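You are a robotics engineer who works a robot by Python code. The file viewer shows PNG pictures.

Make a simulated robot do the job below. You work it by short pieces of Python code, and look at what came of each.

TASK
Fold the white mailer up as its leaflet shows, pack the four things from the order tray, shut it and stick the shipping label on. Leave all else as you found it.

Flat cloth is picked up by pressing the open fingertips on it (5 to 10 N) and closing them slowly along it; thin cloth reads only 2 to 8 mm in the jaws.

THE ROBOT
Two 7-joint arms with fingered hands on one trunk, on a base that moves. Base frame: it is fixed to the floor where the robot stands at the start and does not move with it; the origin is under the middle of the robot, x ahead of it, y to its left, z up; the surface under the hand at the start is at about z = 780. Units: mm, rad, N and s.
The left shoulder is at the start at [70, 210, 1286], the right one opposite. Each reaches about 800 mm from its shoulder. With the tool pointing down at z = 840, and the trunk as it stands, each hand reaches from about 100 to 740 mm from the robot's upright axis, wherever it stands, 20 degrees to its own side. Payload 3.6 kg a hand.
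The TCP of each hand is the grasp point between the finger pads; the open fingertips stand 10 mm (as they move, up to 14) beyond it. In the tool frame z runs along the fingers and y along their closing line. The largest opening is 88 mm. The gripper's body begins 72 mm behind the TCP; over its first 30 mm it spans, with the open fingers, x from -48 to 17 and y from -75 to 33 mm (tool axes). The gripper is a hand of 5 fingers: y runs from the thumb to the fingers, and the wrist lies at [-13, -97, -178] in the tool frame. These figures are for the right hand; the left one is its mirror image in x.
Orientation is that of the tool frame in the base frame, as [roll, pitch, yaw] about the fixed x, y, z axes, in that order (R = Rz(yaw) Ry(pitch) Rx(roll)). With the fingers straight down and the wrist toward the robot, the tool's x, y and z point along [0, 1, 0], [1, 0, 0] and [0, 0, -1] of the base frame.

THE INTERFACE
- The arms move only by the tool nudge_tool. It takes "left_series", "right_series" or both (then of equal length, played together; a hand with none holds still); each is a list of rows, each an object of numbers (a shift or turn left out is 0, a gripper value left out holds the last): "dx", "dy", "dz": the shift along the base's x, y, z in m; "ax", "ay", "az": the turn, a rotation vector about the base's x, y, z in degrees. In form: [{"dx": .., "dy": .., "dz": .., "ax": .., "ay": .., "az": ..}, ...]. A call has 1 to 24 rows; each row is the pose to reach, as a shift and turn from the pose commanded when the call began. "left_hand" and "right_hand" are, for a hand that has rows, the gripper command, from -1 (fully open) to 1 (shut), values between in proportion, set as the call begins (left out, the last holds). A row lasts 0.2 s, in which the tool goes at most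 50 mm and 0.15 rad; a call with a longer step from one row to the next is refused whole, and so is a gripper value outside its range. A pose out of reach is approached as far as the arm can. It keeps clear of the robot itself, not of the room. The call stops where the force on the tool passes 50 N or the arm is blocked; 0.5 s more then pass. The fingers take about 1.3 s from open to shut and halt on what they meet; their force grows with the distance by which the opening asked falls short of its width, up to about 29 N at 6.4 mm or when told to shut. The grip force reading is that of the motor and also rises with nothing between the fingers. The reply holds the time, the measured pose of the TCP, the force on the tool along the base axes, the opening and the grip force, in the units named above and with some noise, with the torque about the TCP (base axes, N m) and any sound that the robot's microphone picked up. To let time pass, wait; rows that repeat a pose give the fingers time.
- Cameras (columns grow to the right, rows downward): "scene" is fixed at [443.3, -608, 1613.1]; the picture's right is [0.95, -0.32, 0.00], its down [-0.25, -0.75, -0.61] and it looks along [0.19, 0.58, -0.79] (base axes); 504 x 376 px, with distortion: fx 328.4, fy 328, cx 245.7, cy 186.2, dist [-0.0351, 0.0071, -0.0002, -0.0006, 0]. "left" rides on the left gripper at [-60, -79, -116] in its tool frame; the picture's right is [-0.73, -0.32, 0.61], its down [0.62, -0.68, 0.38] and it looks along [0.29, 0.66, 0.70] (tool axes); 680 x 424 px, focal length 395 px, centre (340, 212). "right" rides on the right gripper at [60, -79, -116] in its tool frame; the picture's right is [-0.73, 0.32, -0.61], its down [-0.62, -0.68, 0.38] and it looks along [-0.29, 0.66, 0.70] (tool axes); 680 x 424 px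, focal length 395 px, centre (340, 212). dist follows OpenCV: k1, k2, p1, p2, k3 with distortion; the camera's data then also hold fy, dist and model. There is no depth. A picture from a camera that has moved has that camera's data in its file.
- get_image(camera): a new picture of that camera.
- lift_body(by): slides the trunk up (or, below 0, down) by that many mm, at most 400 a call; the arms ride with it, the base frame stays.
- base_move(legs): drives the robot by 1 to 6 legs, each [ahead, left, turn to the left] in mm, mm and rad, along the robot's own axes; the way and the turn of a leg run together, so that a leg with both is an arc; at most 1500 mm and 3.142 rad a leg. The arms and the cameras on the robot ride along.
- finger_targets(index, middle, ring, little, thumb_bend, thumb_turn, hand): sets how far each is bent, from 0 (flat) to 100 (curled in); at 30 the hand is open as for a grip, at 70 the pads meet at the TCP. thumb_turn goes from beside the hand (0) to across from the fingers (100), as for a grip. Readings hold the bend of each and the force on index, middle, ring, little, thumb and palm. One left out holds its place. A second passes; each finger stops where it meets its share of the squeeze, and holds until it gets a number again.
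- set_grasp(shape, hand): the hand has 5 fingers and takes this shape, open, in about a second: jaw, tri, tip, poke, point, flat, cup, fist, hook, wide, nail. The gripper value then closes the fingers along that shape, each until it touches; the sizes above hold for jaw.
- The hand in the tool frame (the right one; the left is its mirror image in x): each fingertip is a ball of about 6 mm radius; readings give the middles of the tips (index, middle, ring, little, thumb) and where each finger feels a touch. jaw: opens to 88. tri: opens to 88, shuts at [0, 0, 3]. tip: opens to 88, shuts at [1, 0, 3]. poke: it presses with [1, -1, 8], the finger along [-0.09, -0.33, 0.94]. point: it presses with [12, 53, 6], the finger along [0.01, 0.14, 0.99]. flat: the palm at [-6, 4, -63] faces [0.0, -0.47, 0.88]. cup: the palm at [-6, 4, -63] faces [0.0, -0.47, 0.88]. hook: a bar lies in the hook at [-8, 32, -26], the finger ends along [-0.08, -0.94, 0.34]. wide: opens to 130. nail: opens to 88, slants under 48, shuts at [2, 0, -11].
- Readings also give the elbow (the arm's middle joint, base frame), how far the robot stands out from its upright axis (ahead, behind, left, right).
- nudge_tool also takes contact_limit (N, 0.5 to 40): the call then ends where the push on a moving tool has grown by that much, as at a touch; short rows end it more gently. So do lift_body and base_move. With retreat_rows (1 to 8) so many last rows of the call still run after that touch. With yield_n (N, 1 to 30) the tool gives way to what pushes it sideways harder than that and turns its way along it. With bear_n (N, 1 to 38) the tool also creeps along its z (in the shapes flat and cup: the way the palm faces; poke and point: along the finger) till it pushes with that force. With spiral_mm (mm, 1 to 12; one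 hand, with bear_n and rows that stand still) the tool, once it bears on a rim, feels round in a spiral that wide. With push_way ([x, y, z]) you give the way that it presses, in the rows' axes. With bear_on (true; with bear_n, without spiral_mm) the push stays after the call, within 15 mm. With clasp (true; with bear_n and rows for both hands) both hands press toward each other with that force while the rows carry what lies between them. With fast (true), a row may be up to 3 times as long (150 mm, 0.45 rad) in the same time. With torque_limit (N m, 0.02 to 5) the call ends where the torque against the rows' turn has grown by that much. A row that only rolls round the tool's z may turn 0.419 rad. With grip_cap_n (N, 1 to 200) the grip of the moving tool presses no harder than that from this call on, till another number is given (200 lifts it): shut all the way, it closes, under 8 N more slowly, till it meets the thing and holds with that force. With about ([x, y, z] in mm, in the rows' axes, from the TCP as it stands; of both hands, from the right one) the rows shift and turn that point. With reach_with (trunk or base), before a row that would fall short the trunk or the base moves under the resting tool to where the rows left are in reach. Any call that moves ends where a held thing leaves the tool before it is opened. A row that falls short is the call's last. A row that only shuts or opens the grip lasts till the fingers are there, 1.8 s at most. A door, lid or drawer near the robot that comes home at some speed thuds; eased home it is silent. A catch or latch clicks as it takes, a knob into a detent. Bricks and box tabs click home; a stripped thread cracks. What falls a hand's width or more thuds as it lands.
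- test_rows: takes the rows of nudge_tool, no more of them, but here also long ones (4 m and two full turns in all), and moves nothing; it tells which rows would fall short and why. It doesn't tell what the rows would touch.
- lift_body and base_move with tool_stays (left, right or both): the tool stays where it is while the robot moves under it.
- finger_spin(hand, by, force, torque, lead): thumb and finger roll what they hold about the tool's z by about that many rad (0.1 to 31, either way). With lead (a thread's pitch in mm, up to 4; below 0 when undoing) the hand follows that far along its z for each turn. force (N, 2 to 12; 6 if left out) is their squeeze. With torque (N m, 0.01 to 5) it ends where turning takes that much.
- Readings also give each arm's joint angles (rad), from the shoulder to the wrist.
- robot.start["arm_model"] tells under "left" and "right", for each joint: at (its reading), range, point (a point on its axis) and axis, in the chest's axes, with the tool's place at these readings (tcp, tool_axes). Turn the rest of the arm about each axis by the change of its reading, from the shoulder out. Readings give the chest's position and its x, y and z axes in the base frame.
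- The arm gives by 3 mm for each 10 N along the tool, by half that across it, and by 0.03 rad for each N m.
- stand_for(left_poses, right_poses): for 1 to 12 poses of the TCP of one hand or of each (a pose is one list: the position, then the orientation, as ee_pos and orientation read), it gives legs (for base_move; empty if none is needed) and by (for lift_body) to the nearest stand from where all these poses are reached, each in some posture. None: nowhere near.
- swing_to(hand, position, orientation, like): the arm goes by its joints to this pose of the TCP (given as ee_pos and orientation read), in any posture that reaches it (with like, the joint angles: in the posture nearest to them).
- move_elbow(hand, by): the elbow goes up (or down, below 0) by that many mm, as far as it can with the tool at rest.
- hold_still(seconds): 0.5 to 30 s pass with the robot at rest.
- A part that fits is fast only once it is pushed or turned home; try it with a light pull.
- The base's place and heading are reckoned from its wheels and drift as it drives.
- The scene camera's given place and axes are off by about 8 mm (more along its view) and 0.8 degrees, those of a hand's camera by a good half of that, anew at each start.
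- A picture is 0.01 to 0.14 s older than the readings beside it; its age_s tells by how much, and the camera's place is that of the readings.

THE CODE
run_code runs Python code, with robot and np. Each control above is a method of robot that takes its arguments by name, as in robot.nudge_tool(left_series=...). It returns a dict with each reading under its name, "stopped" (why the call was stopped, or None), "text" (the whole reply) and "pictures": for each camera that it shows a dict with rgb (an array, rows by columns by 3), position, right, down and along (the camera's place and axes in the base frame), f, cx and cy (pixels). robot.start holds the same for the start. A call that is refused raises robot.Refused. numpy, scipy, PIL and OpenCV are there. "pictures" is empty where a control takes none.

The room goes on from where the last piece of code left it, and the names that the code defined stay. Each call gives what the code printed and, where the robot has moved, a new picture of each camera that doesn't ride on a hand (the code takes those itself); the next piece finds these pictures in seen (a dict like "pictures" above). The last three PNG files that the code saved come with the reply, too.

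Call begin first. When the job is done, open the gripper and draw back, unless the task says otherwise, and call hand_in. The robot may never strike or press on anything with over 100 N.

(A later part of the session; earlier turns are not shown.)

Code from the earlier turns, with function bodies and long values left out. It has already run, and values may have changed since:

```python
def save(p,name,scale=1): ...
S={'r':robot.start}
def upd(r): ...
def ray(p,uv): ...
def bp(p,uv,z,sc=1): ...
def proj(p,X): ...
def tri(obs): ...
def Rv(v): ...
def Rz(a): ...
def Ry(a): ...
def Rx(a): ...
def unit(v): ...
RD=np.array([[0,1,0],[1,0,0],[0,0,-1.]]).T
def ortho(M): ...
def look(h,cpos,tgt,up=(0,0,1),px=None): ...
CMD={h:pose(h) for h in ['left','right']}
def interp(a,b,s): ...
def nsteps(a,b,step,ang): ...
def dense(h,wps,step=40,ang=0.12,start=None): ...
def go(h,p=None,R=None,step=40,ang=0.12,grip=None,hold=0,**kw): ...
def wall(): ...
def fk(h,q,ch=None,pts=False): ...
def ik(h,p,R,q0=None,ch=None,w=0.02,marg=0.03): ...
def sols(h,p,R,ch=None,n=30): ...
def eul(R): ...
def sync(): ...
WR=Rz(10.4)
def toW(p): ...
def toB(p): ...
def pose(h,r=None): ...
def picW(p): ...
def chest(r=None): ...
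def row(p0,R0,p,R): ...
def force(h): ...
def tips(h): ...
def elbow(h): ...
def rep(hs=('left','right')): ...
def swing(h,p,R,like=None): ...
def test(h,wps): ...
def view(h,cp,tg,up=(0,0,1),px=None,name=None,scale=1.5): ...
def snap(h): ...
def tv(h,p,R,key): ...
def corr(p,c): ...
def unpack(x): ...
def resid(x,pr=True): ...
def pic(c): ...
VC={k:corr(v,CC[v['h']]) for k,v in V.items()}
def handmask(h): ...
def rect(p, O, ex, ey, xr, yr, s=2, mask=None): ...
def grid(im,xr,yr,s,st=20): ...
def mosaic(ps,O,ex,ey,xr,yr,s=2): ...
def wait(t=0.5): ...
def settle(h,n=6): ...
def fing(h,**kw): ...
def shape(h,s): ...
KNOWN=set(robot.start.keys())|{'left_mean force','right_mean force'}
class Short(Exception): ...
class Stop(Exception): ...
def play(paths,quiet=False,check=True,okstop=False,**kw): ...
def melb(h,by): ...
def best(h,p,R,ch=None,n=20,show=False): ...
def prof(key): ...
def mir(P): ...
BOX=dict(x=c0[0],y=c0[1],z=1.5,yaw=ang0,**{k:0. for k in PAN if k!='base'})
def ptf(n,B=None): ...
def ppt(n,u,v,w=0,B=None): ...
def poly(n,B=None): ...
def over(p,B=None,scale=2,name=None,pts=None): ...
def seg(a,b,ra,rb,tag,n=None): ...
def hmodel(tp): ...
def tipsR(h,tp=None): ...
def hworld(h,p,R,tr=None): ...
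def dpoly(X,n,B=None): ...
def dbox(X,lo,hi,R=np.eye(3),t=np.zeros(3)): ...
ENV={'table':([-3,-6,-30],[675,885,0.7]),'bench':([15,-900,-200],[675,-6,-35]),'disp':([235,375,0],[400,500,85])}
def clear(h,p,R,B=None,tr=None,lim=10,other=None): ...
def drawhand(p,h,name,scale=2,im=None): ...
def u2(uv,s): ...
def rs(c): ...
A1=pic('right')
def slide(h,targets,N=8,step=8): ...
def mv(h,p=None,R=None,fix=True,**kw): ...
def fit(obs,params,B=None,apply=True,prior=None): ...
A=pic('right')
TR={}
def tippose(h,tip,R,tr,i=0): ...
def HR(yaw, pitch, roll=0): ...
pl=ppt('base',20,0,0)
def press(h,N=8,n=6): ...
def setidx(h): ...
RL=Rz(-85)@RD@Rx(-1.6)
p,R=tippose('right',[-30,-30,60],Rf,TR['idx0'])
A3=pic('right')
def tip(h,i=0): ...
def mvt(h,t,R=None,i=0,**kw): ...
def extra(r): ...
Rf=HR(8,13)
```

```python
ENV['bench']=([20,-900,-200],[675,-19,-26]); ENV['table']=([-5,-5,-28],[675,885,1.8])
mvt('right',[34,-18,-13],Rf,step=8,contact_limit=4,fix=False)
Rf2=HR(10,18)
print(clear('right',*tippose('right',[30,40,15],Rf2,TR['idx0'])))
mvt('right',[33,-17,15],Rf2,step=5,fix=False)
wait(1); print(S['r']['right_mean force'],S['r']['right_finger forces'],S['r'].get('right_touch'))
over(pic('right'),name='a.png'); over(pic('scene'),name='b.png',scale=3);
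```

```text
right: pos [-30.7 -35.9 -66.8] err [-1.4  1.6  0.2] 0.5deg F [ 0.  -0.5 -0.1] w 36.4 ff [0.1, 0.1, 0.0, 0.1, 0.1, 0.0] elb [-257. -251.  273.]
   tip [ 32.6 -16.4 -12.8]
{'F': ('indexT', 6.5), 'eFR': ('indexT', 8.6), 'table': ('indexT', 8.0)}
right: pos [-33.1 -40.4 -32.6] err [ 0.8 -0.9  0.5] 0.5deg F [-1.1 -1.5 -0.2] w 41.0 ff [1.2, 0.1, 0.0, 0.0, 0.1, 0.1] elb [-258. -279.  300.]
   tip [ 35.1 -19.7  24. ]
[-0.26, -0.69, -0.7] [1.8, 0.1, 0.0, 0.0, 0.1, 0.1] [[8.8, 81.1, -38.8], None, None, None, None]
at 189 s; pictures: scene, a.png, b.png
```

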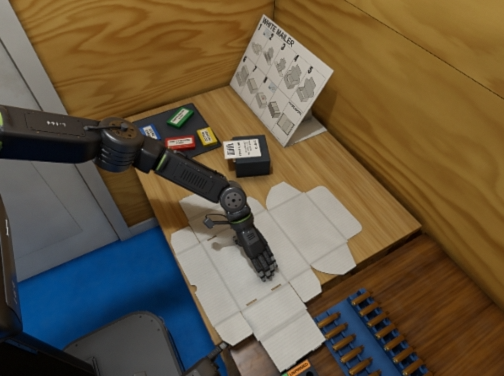

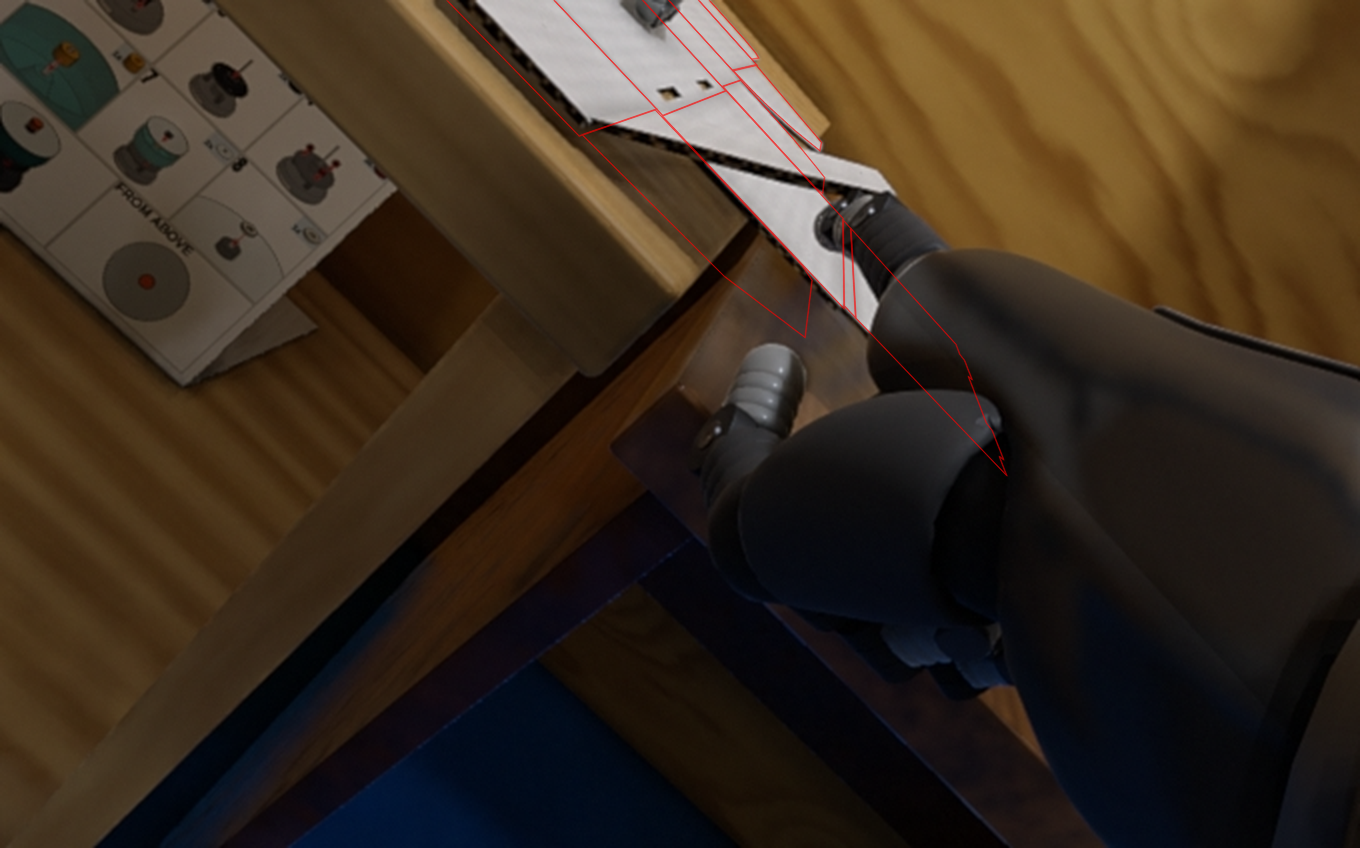

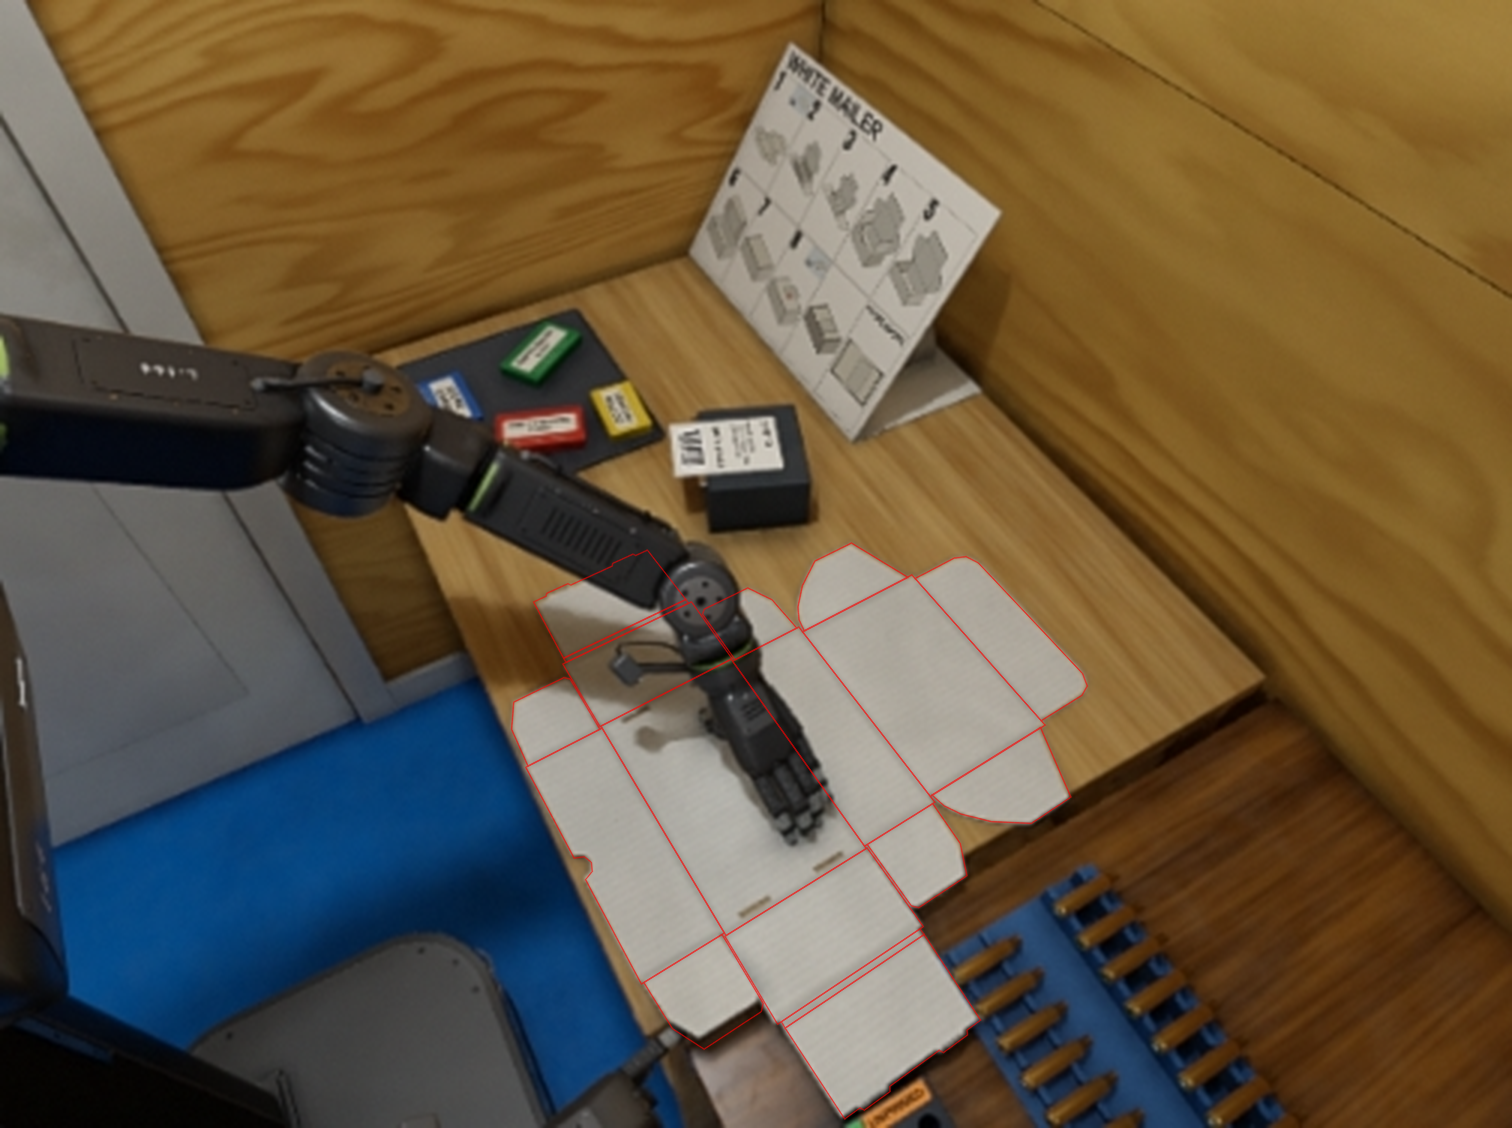

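```python
print(S['r']['right_fingertips'],S['r']['right_bend'])
A4=pic('right')
fit([(A4,2,[('F',-149,-110,(588,122)),('eFR',-130.8,-177.5,(892,192))])],['F','eFR'])
```

```text
[[4.3, 86.2, -27.6], [-8.1, -5.7, -47.5], [-21.8, -7.3, -52.7], [-31.5, -8.0, -55.7], [8.8, 29.2, -28.1]] [0.0, 100.0, 100.0, 100.0, 100.0, 94.0]
{'F': 1.7, 'eFR': 32.4} res [2.8 7.5]
at 189 s; pictures: none, as the robot has not moved
```

```python
def st(h): 
    r=S['r']; print('   tips',tip(h),'ff',r[h+'_finger forces'],'touch',r.get(h+'_touch'),'mean',WR.T@np.array(r[h+'_mean force']) if h+'_mean force' in r else '')
mvt('right',[27,-14,13],step=5,fix=False); st('right')
over(pic('right'),name='a.png')
p0=pose('right')[0]
mv('right',p0+[-1,25,0],step=5,fix=False); st('right')
over(pic('right'),name='b.png');
```

```text
right: pos [-43.  -29.2 -41.5] err [-0.4  1.2  1.2] 0.1deg F [-1.  -0.1 -0.3] w 34.4 ff [0.0, 0.0, 0.0, 0.1, 0.1, 0.0] elb [-257. -270.  294.]
   tip [ 22.9 -14.5   2.8]
   tips [ 22.9 -14.5   2.8] ff [0.0, 0.0, 0.0, 0.1, 0.1, 0.0] touch None mean 
right: pos [-43.6  -5.5 -43.7] err [ 0.4 -1.3 -2.2] 0.4deg F [-1.  -3.6 -1.7] w 40.8 ff [2.1, 0.1, 0.0, 0.0, 0.0, 0.0] elb [-256. -255.  275.]
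   tips [24.3 22.2 12.4] ff [2.1, 0.1, 0.0, 0.0, 0.0, 0.0] touch [[18.6, 78.2, -42.9], None, None, None, None] mean
at 193 s; pictures: scene, a.png, b.png
```

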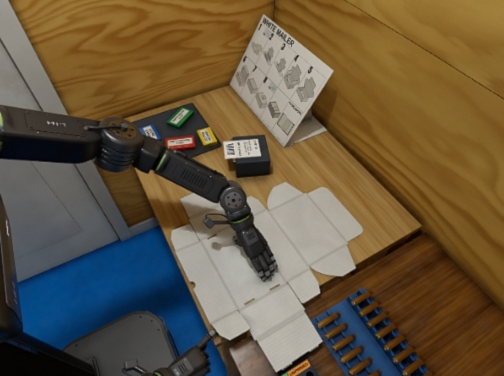

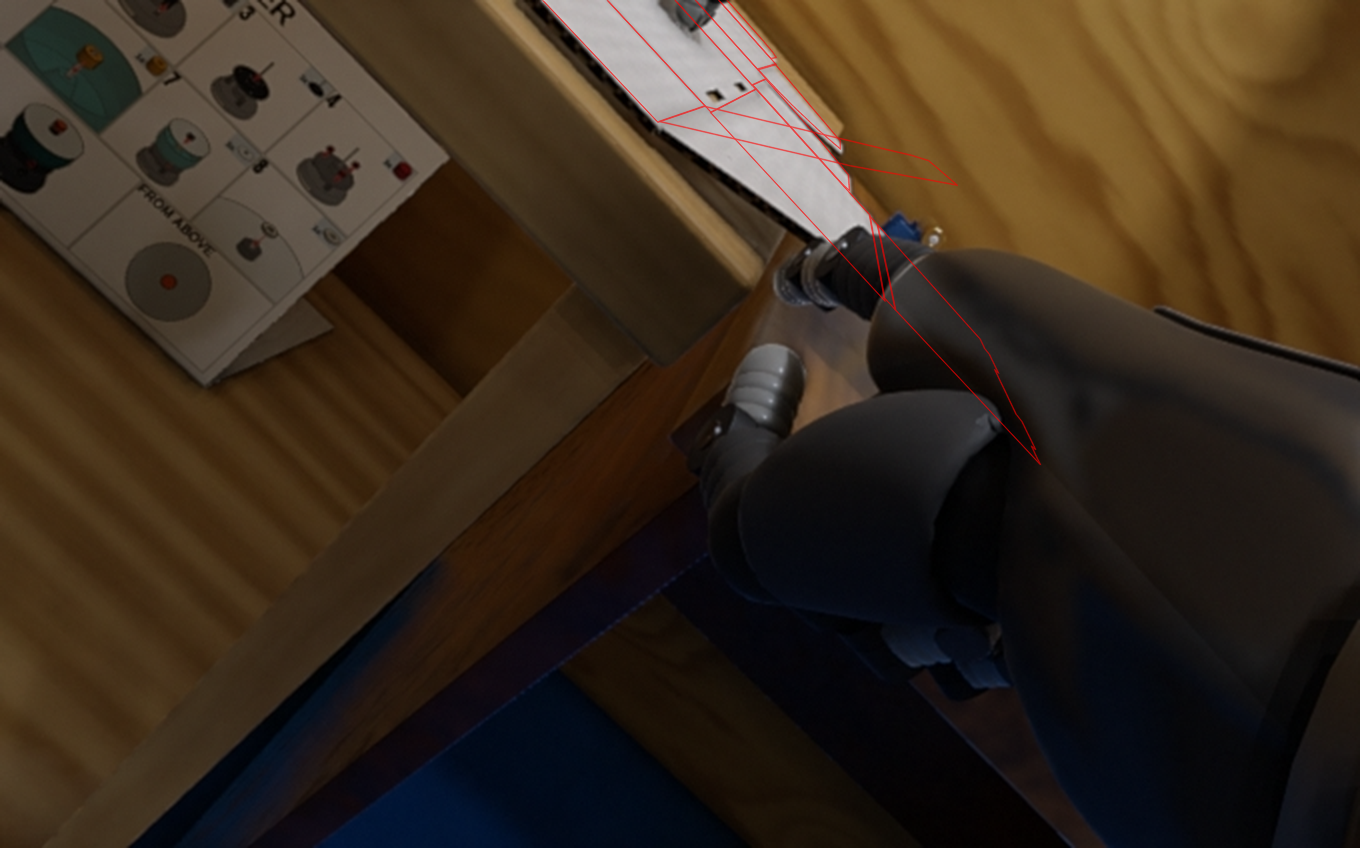

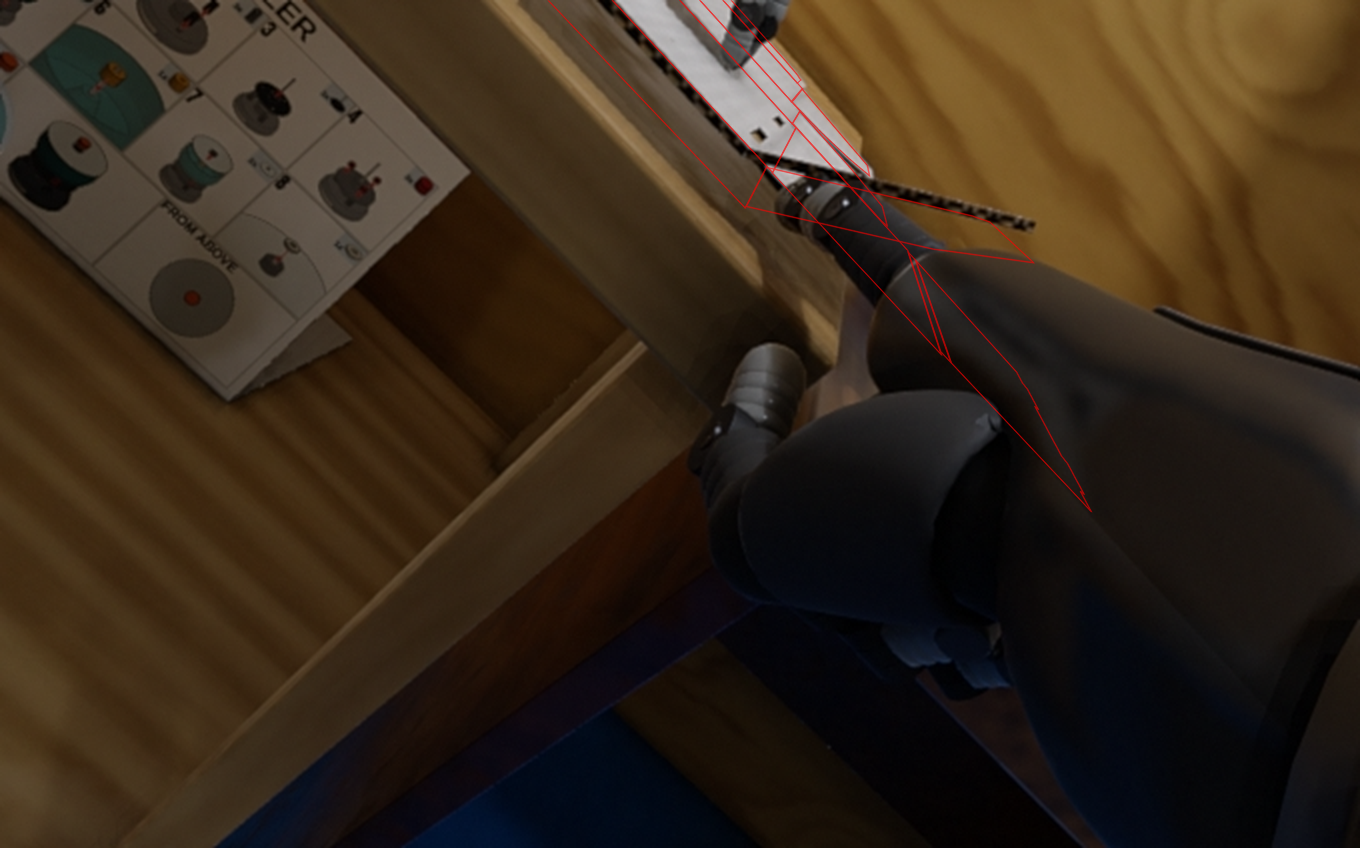

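```python
over(pic('scene'),name='a.png',scale=3); over(pic('left'),name='b.png'); wait(0.5); rep(); st('right'); st('left'); print(S['r']['right_fingertips'])
```

```text
left: pos [174.1 147.6  -5. ] err [0.3 0.5 0.2] 0.5deg F [-0.7  0.9  8.6] w 129.0 ff [0.0, 2.7, 0.1, 0.1, 5.7, 0.0] elb [-29. 395. 323.]
right: pos [-43.4  -3.7 -41.7] err [ 0.6  0.5 -0.2] 0.5deg F [-1.   1.3  0.6] w 35.7 ff [2.9, 0.1, 0.0, 0.0, 0.0, 0.0] elb [-256. -255.  275.]
   tips [22.4  8.9  3.7] ff [2.9, 0.1, 0.0, 0.0, 0.0, 0.0] touch [[0.1, 78.1, -14.9], None, None, None, None] mean [-0.7  1.9  4.3]
   tips [175.5  76.3   8.3] ff [0.0, 2.7, 0.1, 0.1, 5.7, 0.0] touch [None, [9.1, 74.1, -4.3], None, None, [0.0, -71.1, -9.3]] mean [-0.   0.3  7.5]
[[0.7, 78.7, -18.9], [-8.1, -5.7, -47.5], [-21.8, -7.3, -52.7], [-31.5, -8.0, -55.7], [8.8, 29.2, -28.1]]
at 194 s; pictures: scene, a.png, b.png
```

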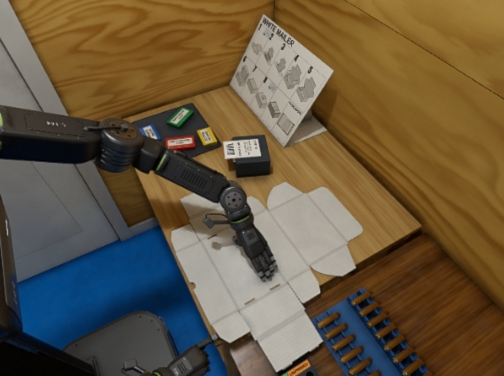

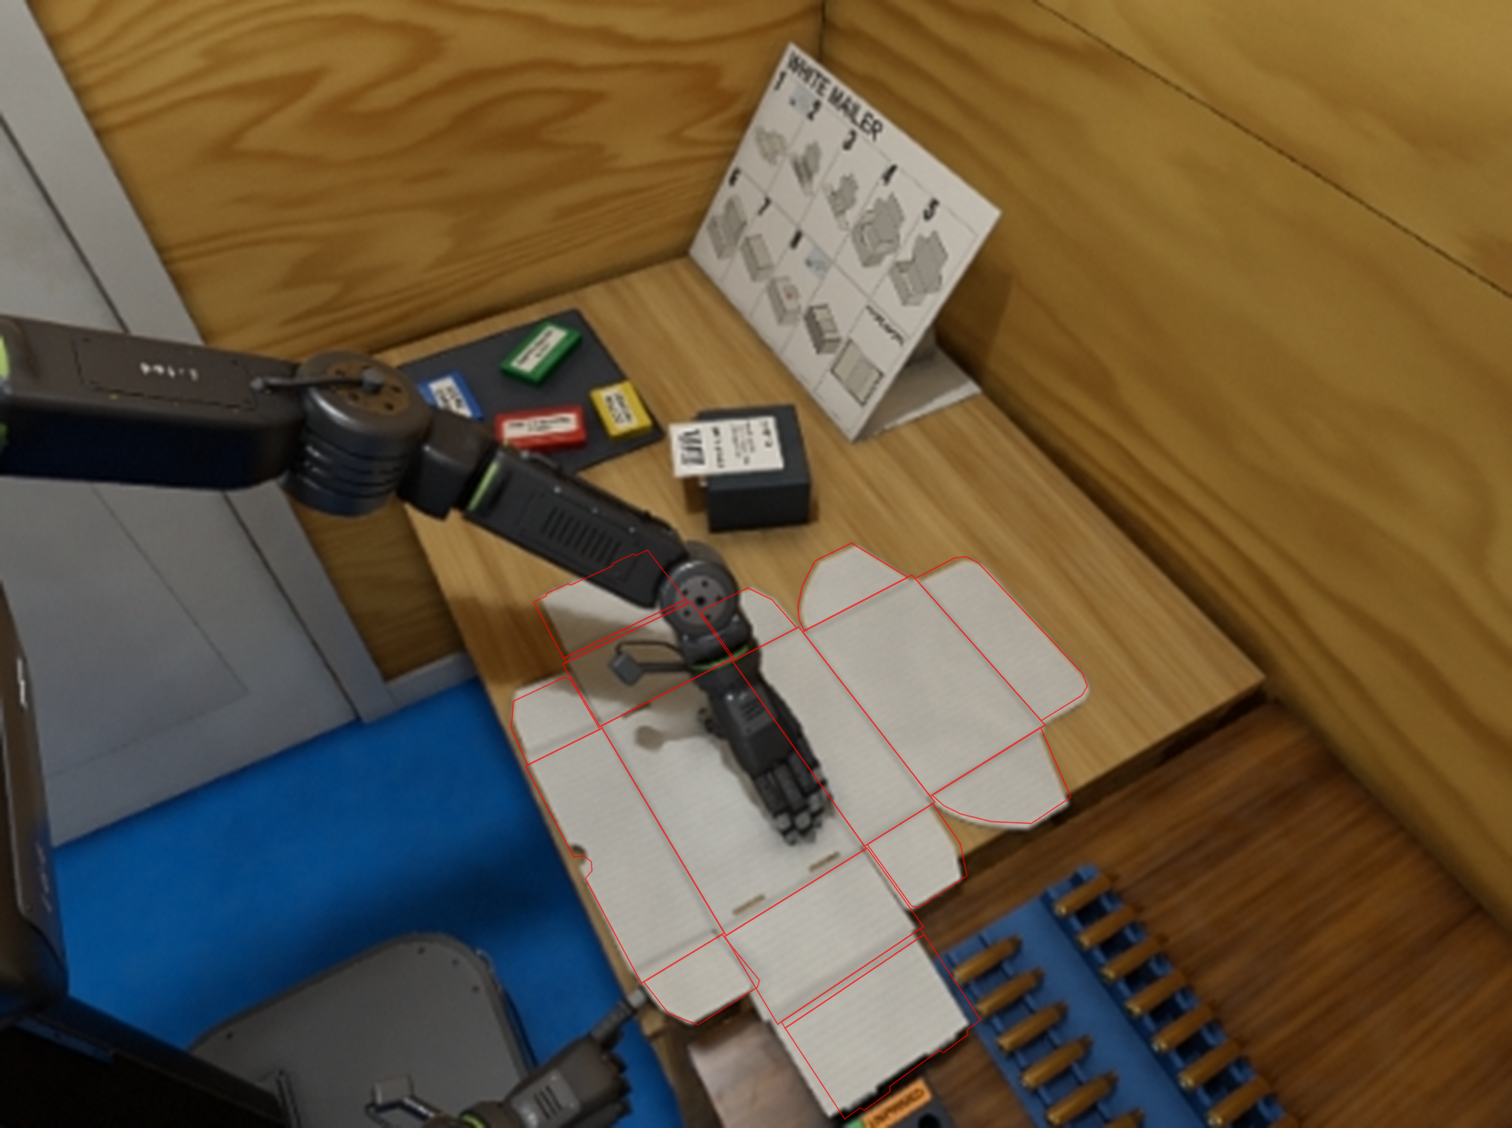

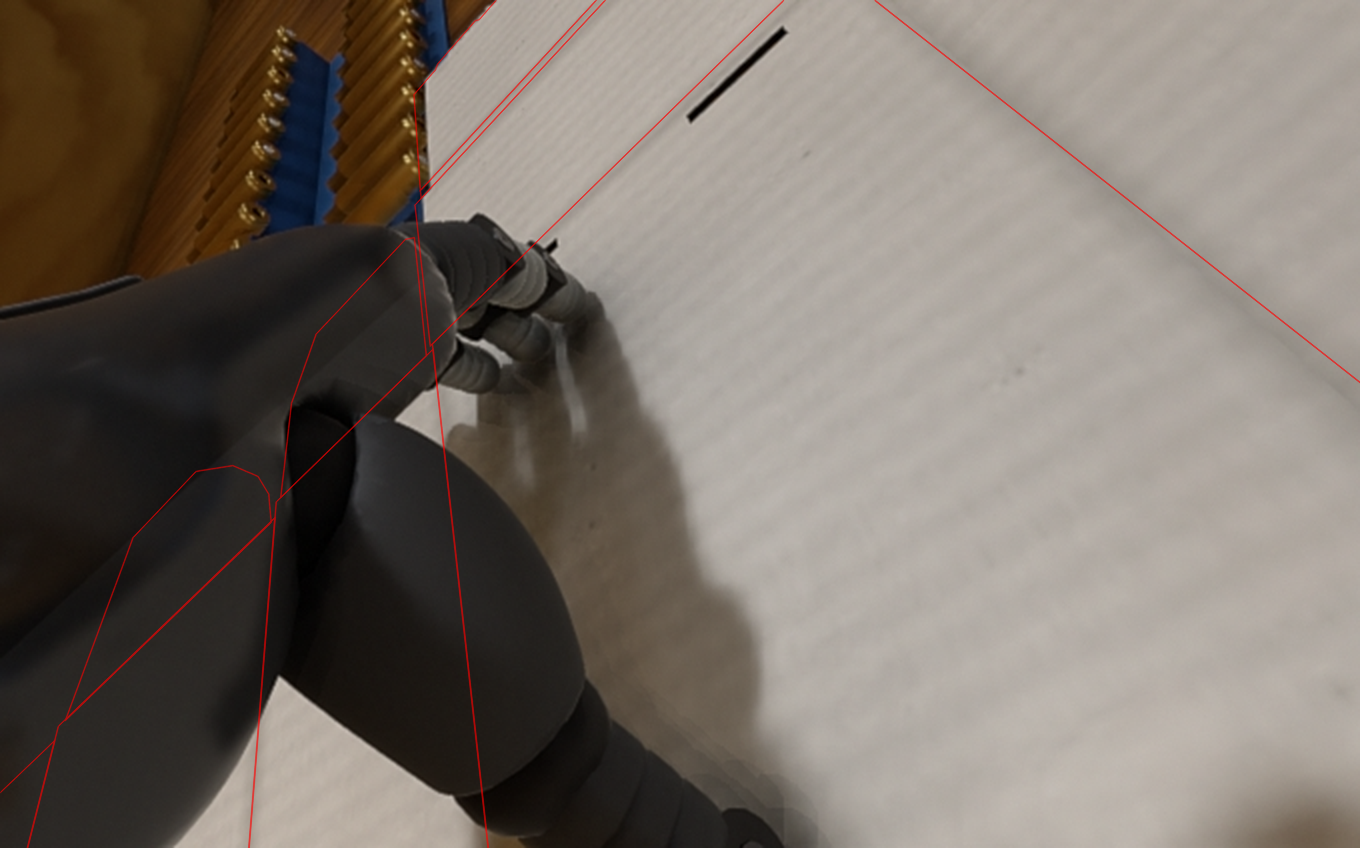

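```python
mv('right',pose('right')[0]+[-50,-10,6],step=10,fix=False)
mv('right',pose('right')[0]+[-20,0,60],fix=False)
for s_ in ['point','poke','cup','flat']:
    shape('right',s_); TR[s_]=tipsR('right'); print(s_,S['r']['right_bend'],S['r']['right_fingertips'])
A=pic('right'); over(A,name='a.png'); Lp=pic('left'); over(Lp,name='b.png');
```

```text
right: pos [-94.3 -13.2 -35.6] err [-0.9  0.5  0.1] 0.6deg F [ 0.2 -0.5  0.5] w 37.2 ff [0.0, 0.1, 0.1, 0.0, 0.0, 0.0] elb [-276. -270.  285.]
right: pos [-116.8  -14.4   23.4] err [-2.5 -1.3 -1. ] 0.0deg F [0.6 0.4 1.1] w 36.8 ff [0.0, 0.0, 0.0, 0.1, 0.0, 0.1] elb [-284. -291.  319.]
point [29.0, 100.0, 100.0, 100.0, 98.0, 87.0] [[11.8, 53.0, 0.4], [-7.5, -5.6, -48.2], [-20.1, -7.9, -51.3], [-30.7, -8.8, -55.8], [15.0, 26.1, -21.8]]
poke [71.0, 93.0, 95.0, 96.0, 100.0, 100.0] [[1.8, -0.4, 2.0], [-7.3, -2.8, -40.3], [-21.2, -6.3, -46.0], [-31.8, -6.7, -52.0], [5.5, -3.2, -35.1]]
cup [0.0, 0.0, 0.0, 0.0, 78.0, 25.0] [[15.6, 82.0, -21.5], [-7.2, 92.7, -19.5], [-31.6, 84.2, -23.0], [-54.1, 63.8, -32.3], [44.7, 34.3, -30.0]]
flat [0.0, 0.0, 0.0, 0.0, 70.0, 0.0] [[9.5, 80.4, -20.9], [-9.2, 86.7, -14.4], [-28.1, 81.9, -21.5], [-46.6, 64.1, -31.0], [33.6, 47.2, -38.8]]
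at 206 s; pictures: scene, a.png, b.png
```

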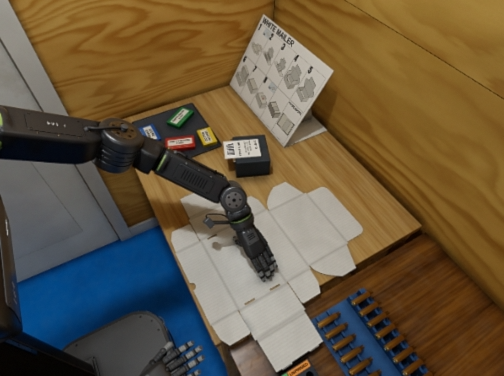

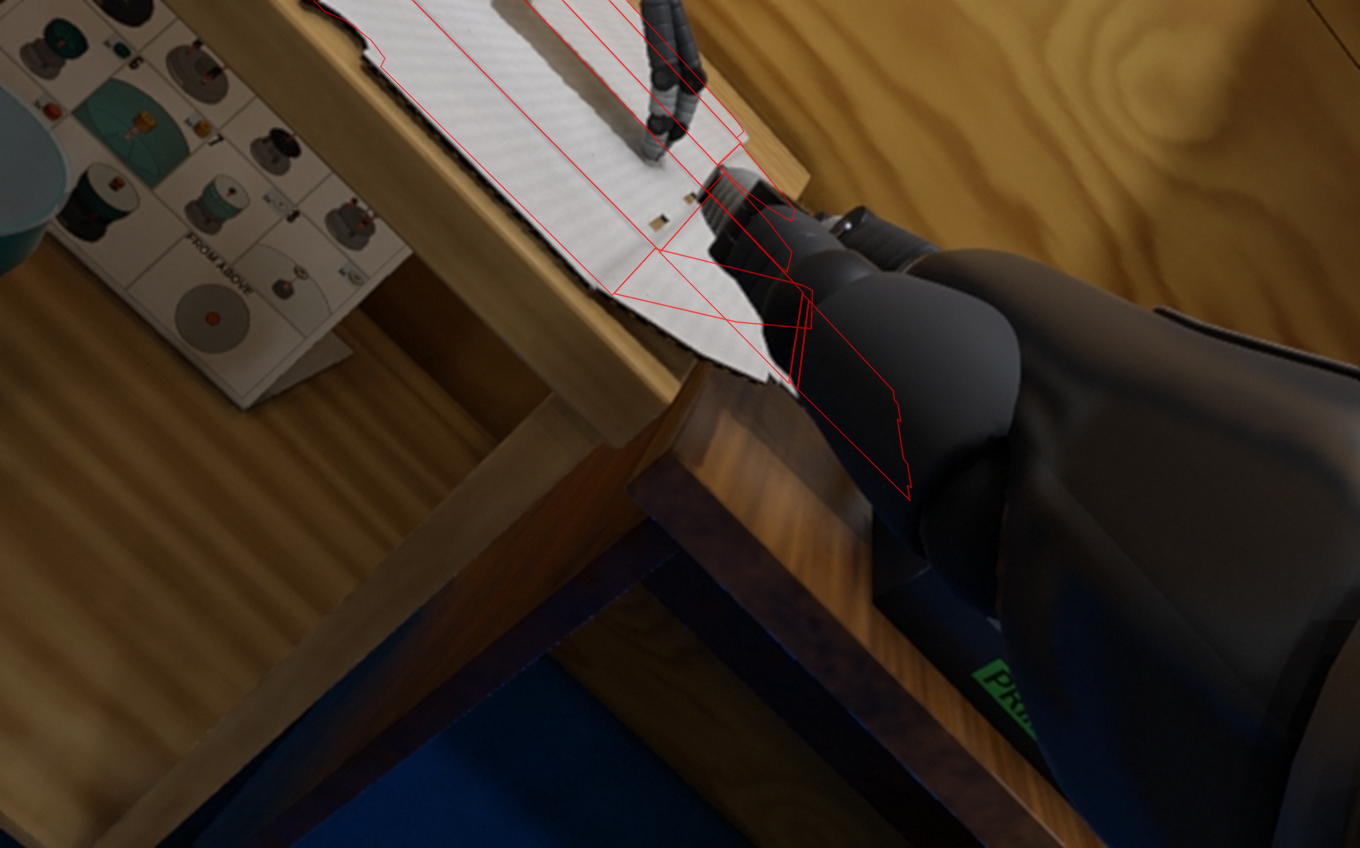

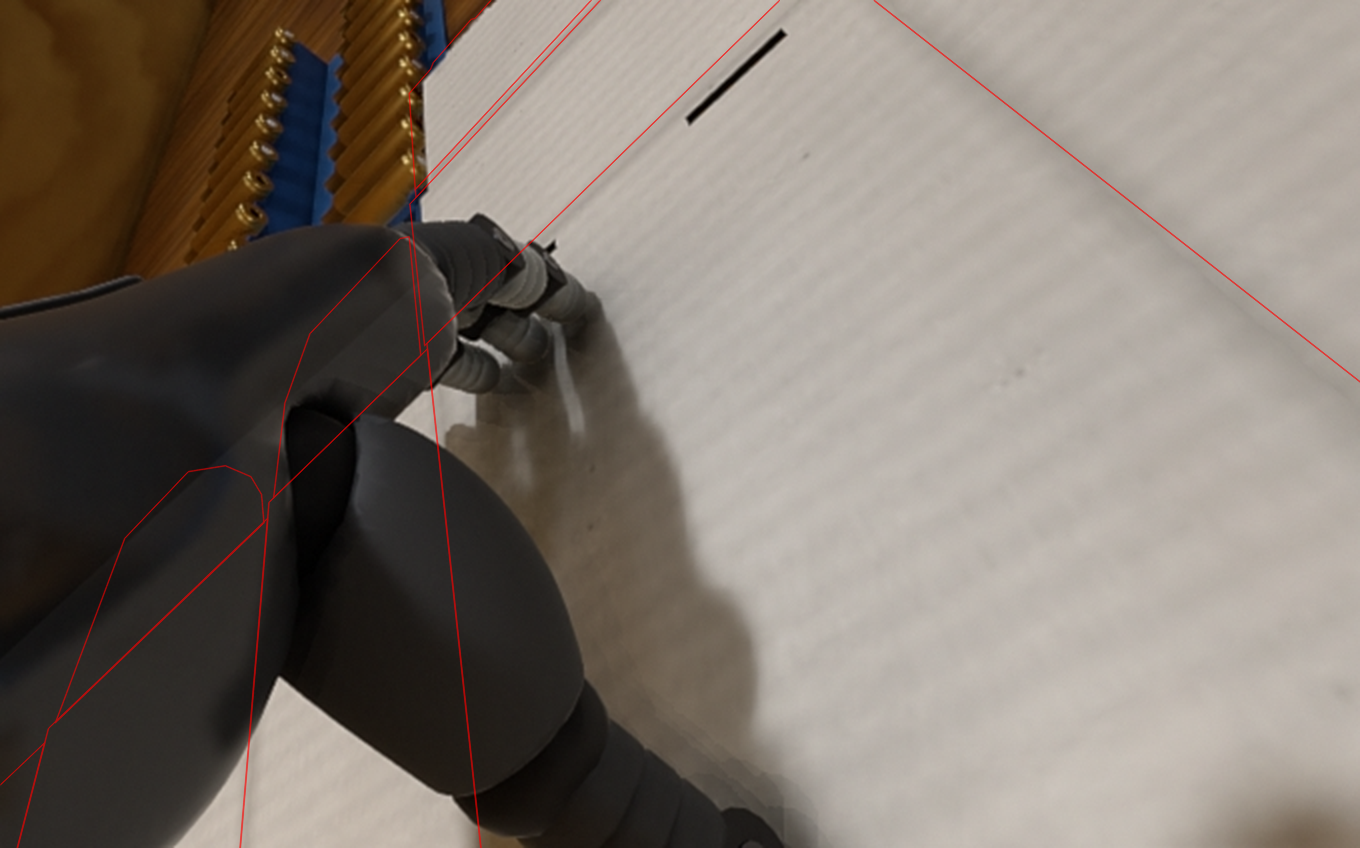

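```python
fit([(A,2,[('base',-37.7,-106.7,(658,222)),('F',-149,-110,(594,287)),('F',-149,-11,(364,55)),('eFR',-130.8,-177.5,(765,379))]),(Lp,2,[('base',-37.7,-106.7,(736,77)),('IR',66,-274,(424,79))])],['x','y','yaw','F','eFR'])
sync(); mv('left',pose('left')[0]+[0,0,22],fix=False)
RL=Rz(-87)@RD@Rx(-0.8)
pl=ppt('base',0,-5,0); pl[2]=5
mv('left',pl,RL); press('left',14); print(tips('left'))
for yaw,pit,t in [(35,15,[30,-18,-2]),(35,15,[26,-14,9.5]),(30,18,[24,20,10]),(20,18,[24,60,10]),(10,20,[26,90,12])]:
    p,R=tippose('right',t,HR(yaw,pit),TR['flat']); print(t,clear('right',p,R,lim=8),(TR['flat']@R.T+p).round().tolist())
```

```text
{'x': 153.0, 'y': 150.5, 'yaw': 0.7, 'F': 0.7, 'eFR': 12.4} res [0.8 1.1 1.4 1.3 3.1 1.6]
left: pos [175.  148.6  14. ] err [ 0.6  1.2 -2.8] 0.2deg F [ 0.5 -0.5  0.3] w 128.7 ff [0.0, 0.0, 0.0, 0.0, 0.1, 0.0] elb [-27. 406. 336.]
left: pos [153.9 146.2   4.7] err [0. 0. 0.] 0.0deg F [0.2 0.5 0.4] w 129.0 ff [0.1, 0.0, 0.0, 0.0, 0.0, 0.0] elb [-28. 416. 332.]
left: pos [153.3 144.5  -4.6] err [0. 0. 0.] 0.0deg F [-1.4  2.5 13.7] w 129.9 ff [0.2, 6.8, 0.0, 0.0, 6.6, 0.0] elb [-33. 407. 322.]
[[151.2  74.6   8.5]
 [166.   72.6   9.2]
 [179.5  74.6  11.7]
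 [194.1  81.7  28.6]
 [150.2 215.1   8.1]]
[30, -18, -2] {'eFR': ('index2', 5.2), 'table': ('indexT', 6.8)} [[30.0, -18.0, -2.0], [48.0, -29.0, -6.0], [53.0, -48.0, -1.0], [47.0, -75.0, 1.0], [-15.0, -20.0, 2.0]]
[26, -14, 9.5] {'eFR': ('index2', -5.0), 'table': ('indexT', 5.6)} [[26.0, -14.0, 10.0], [44.0, -25.0, 6.0], [49.0, -44.0, 11.0], [43.0, -71.0, 12.0], [-19.0, -16.0, 13.0]]
[24, 20, 10] {'eFR': ('ring2', -6.6), 'table': ('middleT', -1.9)} [[24.0, 20.0, 10.0], [40.0, 8.0, 6.0], [44.0, -12.0, 11.0], [36.0, -38.0, 14.0], [-20.0, 22.0, 15.0]]
[24, 60, 10] {'F': ('middleT', -4.0), 'eFR': ('littleT', -4.7), 'table': ('middleT', -1.9)} [[24.0, 60.0, 10.0], [38.0, 45.0, 6.0], [38.0, 25.0, 11.0], [26.0, 1.0, 14.0], [-19.0, 70.0, 15.0]]
[26, 90, 12] {'F': ('middleT', -2.3), 'eFR': ('littleT', 4.4), 'table': ('middleT', -0.2)} [[26.0, 90.0, 12.0], [37.0, 73.0, 8.0], [34.0, 53.0, 13.0], [17.0, 32.0, 17.0], [-15.0, 107.0, 19.0]]
at 209 s; pictures: scene
```

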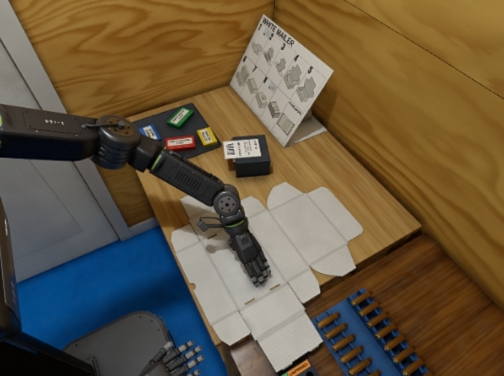

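```python
def tp(h,t,R,key,i=0): return tippose(h,t,R,TR[key],i)
def run(h,wps,step=10,ang=0.08,resync=True,**kw):
    if resync: CMD[h]=pose(h)
    r=play({h:dense(h,wps,step,ang)},**kw); rep([h]); return r
p,R=tp('right',[-25,-35,3],HR(28,12),'flat'); mv('right',p,R)
run('right',[tp('right',[24,-18,1],HR(28,12),'flat'),tp('right',[24,-16,13],HR(26,12),'flat')],step=6)
st('right')
run('right',[tp('right',[24,25,13],HR(15,12),'flat')],step=5,resync=False); st('right'); print(S['r']['right_fingertips'])
over(pic('right'),name='a.png'); over(pic('scene'),name='b.png',scale=3);
```

```text
right: pos [-76.6 -71.9 -51. ] err [-0.4  1.1  0. ] 0.5deg F [-0.8 -0.2 -0.4] w 80.7 ff [0.0, 0.1, 0.1, 0.0, 0.0, 0.1] elb [-262. -294.  323.]
right: pos [-28.6 -54.  -39.1] err [-0.1 -1.8  1.9] 0.3deg F [-0.3 -0.4 -1. ] w 80.7 ff [0.5, 0.0, 0.0, 0.0, 0.1, 0.0] elb [-249. -291.  316.]
   tips [ 23.8 -17.1  14.3] ff [0.5, 0.0, 0.0, 0.0, 0.1, 0.0] touch [[11.6, 79.8, -28.3], None, None, None, None] mean 
right: pos [-33.4  -1.5 -38.8] err [ 1.1 -1.   2.2] 0.3deg F [-0.2 -2.8 -1.8] w 80.7 ff [2.8, 0.0, 0.0, 0.1, 0.0, 0.0] elb [-259. -259.  278.]
   tips [26.2 24.5 17.3] ff [2.8, 0.0, 0.0, 0.1, 0.0, 0.0] touch [[14.1, 74.7, -35.7], None, None, None, None] mean 
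[[9.8, 82.5, -21.8], [-9.4, 87.0, -12.8], [-27.3, 81.9, -20.2], [-46.6, 64.1, -31.0], [33.6, 47.2, -38.8]]
at 217 s; pictures: scene, a.png, b.png
```

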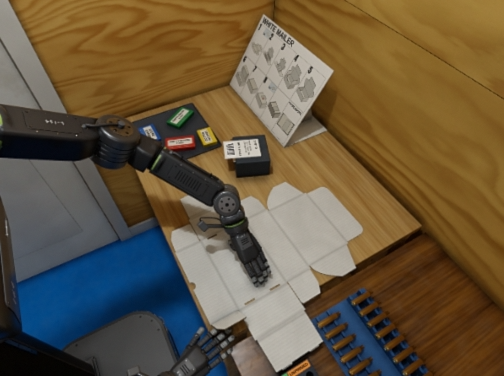

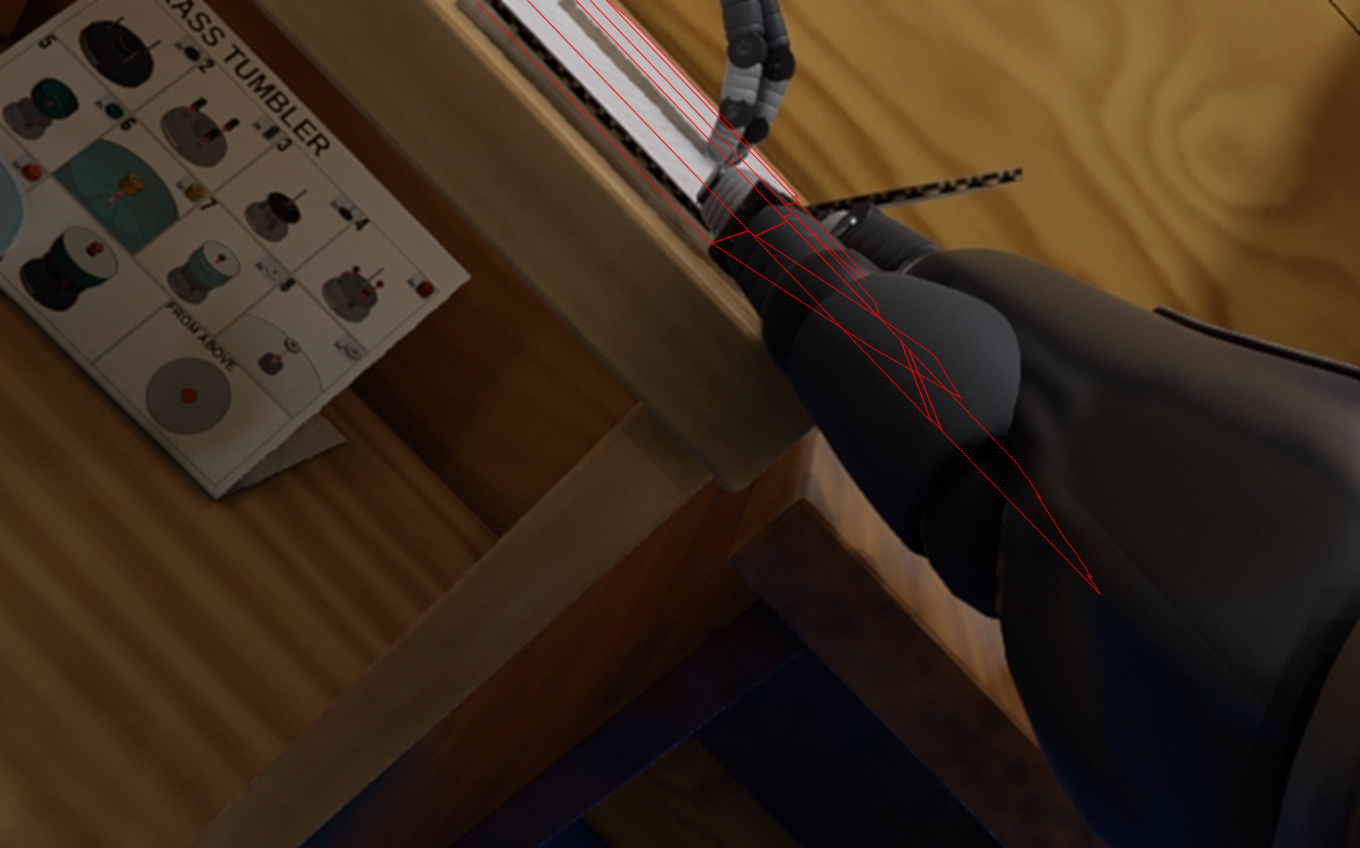

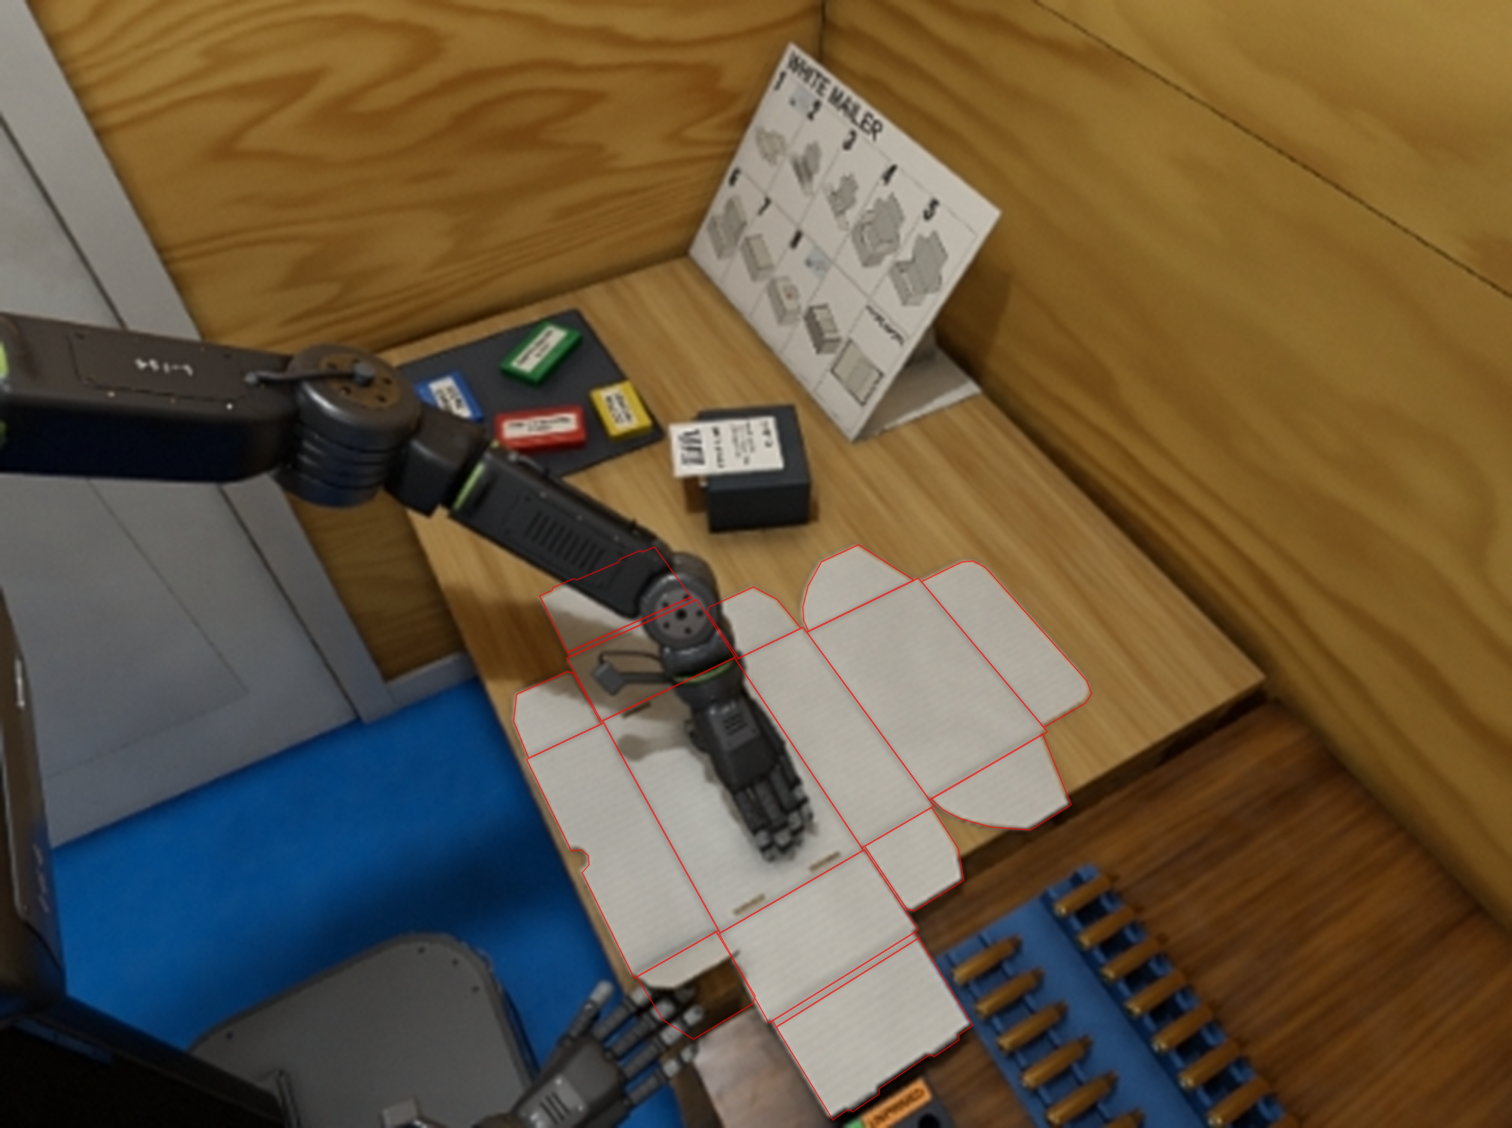

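```python
A=pic('right')
fit([(A,2,[('eFR',-130.8,-177.5,(1021,175)),('F',-149,-11,(497,0))])],['F','eFR'])
mv('right',pose('right')[0]+[-10,-25,0],step=8,fix=False)
mv('right',pose('right')[0]+[-60,-10,10],fix=False)
mv('left',pose('left')[0]+[0,0,30],fix=False)
mv('left',pose('left')[0]+[0,100,70],Rz(-40)@RD,fix=False)
mv('right',[-40,-70,110],Rz(20)@Ry(-15)@RD,fix=False)
shape('right','point'); shape('left','point')
A=pic('right'); Lp=pic('left'); BOX['F']=0; BOX['eFR']=30
over(A,name='a.png'); over(Lp,name='b.png');
```

```text
{'F': -1.2, 'eFR': 57.6} res [ 1.1 79.6]
right: pos [-46.2 -26.3 -39.7] err [-2.8  0.2 -0.9] 0.3deg F [ 0.3 -0.1  0.1] w 80.7 ff [0.0, 0.0, 0.0, 0.0, 0.0, 0.0] elb [-264. -267.  291.]
right: pos [-103.1  -36.3  -27. ] err [3.1 0.  2.7] 0.0deg F [0.3 0.4 0.4] w 0.0 ff [0.0, 0.0, 0.0, 0.0, 0.0, 0.1] elb [-287. -285.  308.]
left: pos [153.  146.2  20.7] err [-0.2  2.6 -5. ] 0.4deg F [-0.4  0.3  0.2] w 128.6 ff [0.0, 0.0, 0.0, 0.0, 0.0, 0.0] elb [-21. 424. 339.]
left: pos [152.7 243.5  88.4] err [-0.3 -2.6 -2.3] 0.2deg F [-0.1  0.4 -0.1] w 129.8 ff [0.0, 0.0, 0.1, 0.0, 0.0, 0.0] elb [-52. 546. 386.]
right: pos [-39.2 -71.3 109.4] err [ 0.8 -1.3 -0.6] 0.3deg F [ 0.2 -0.2 -0.5] w 0.0 ff [0.0, 0.1, 0.0, 0.0, 0.0, 0.1] elb [-268. -344.  430.]
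at 228 s; pictures: scene, a.png, b.png
```

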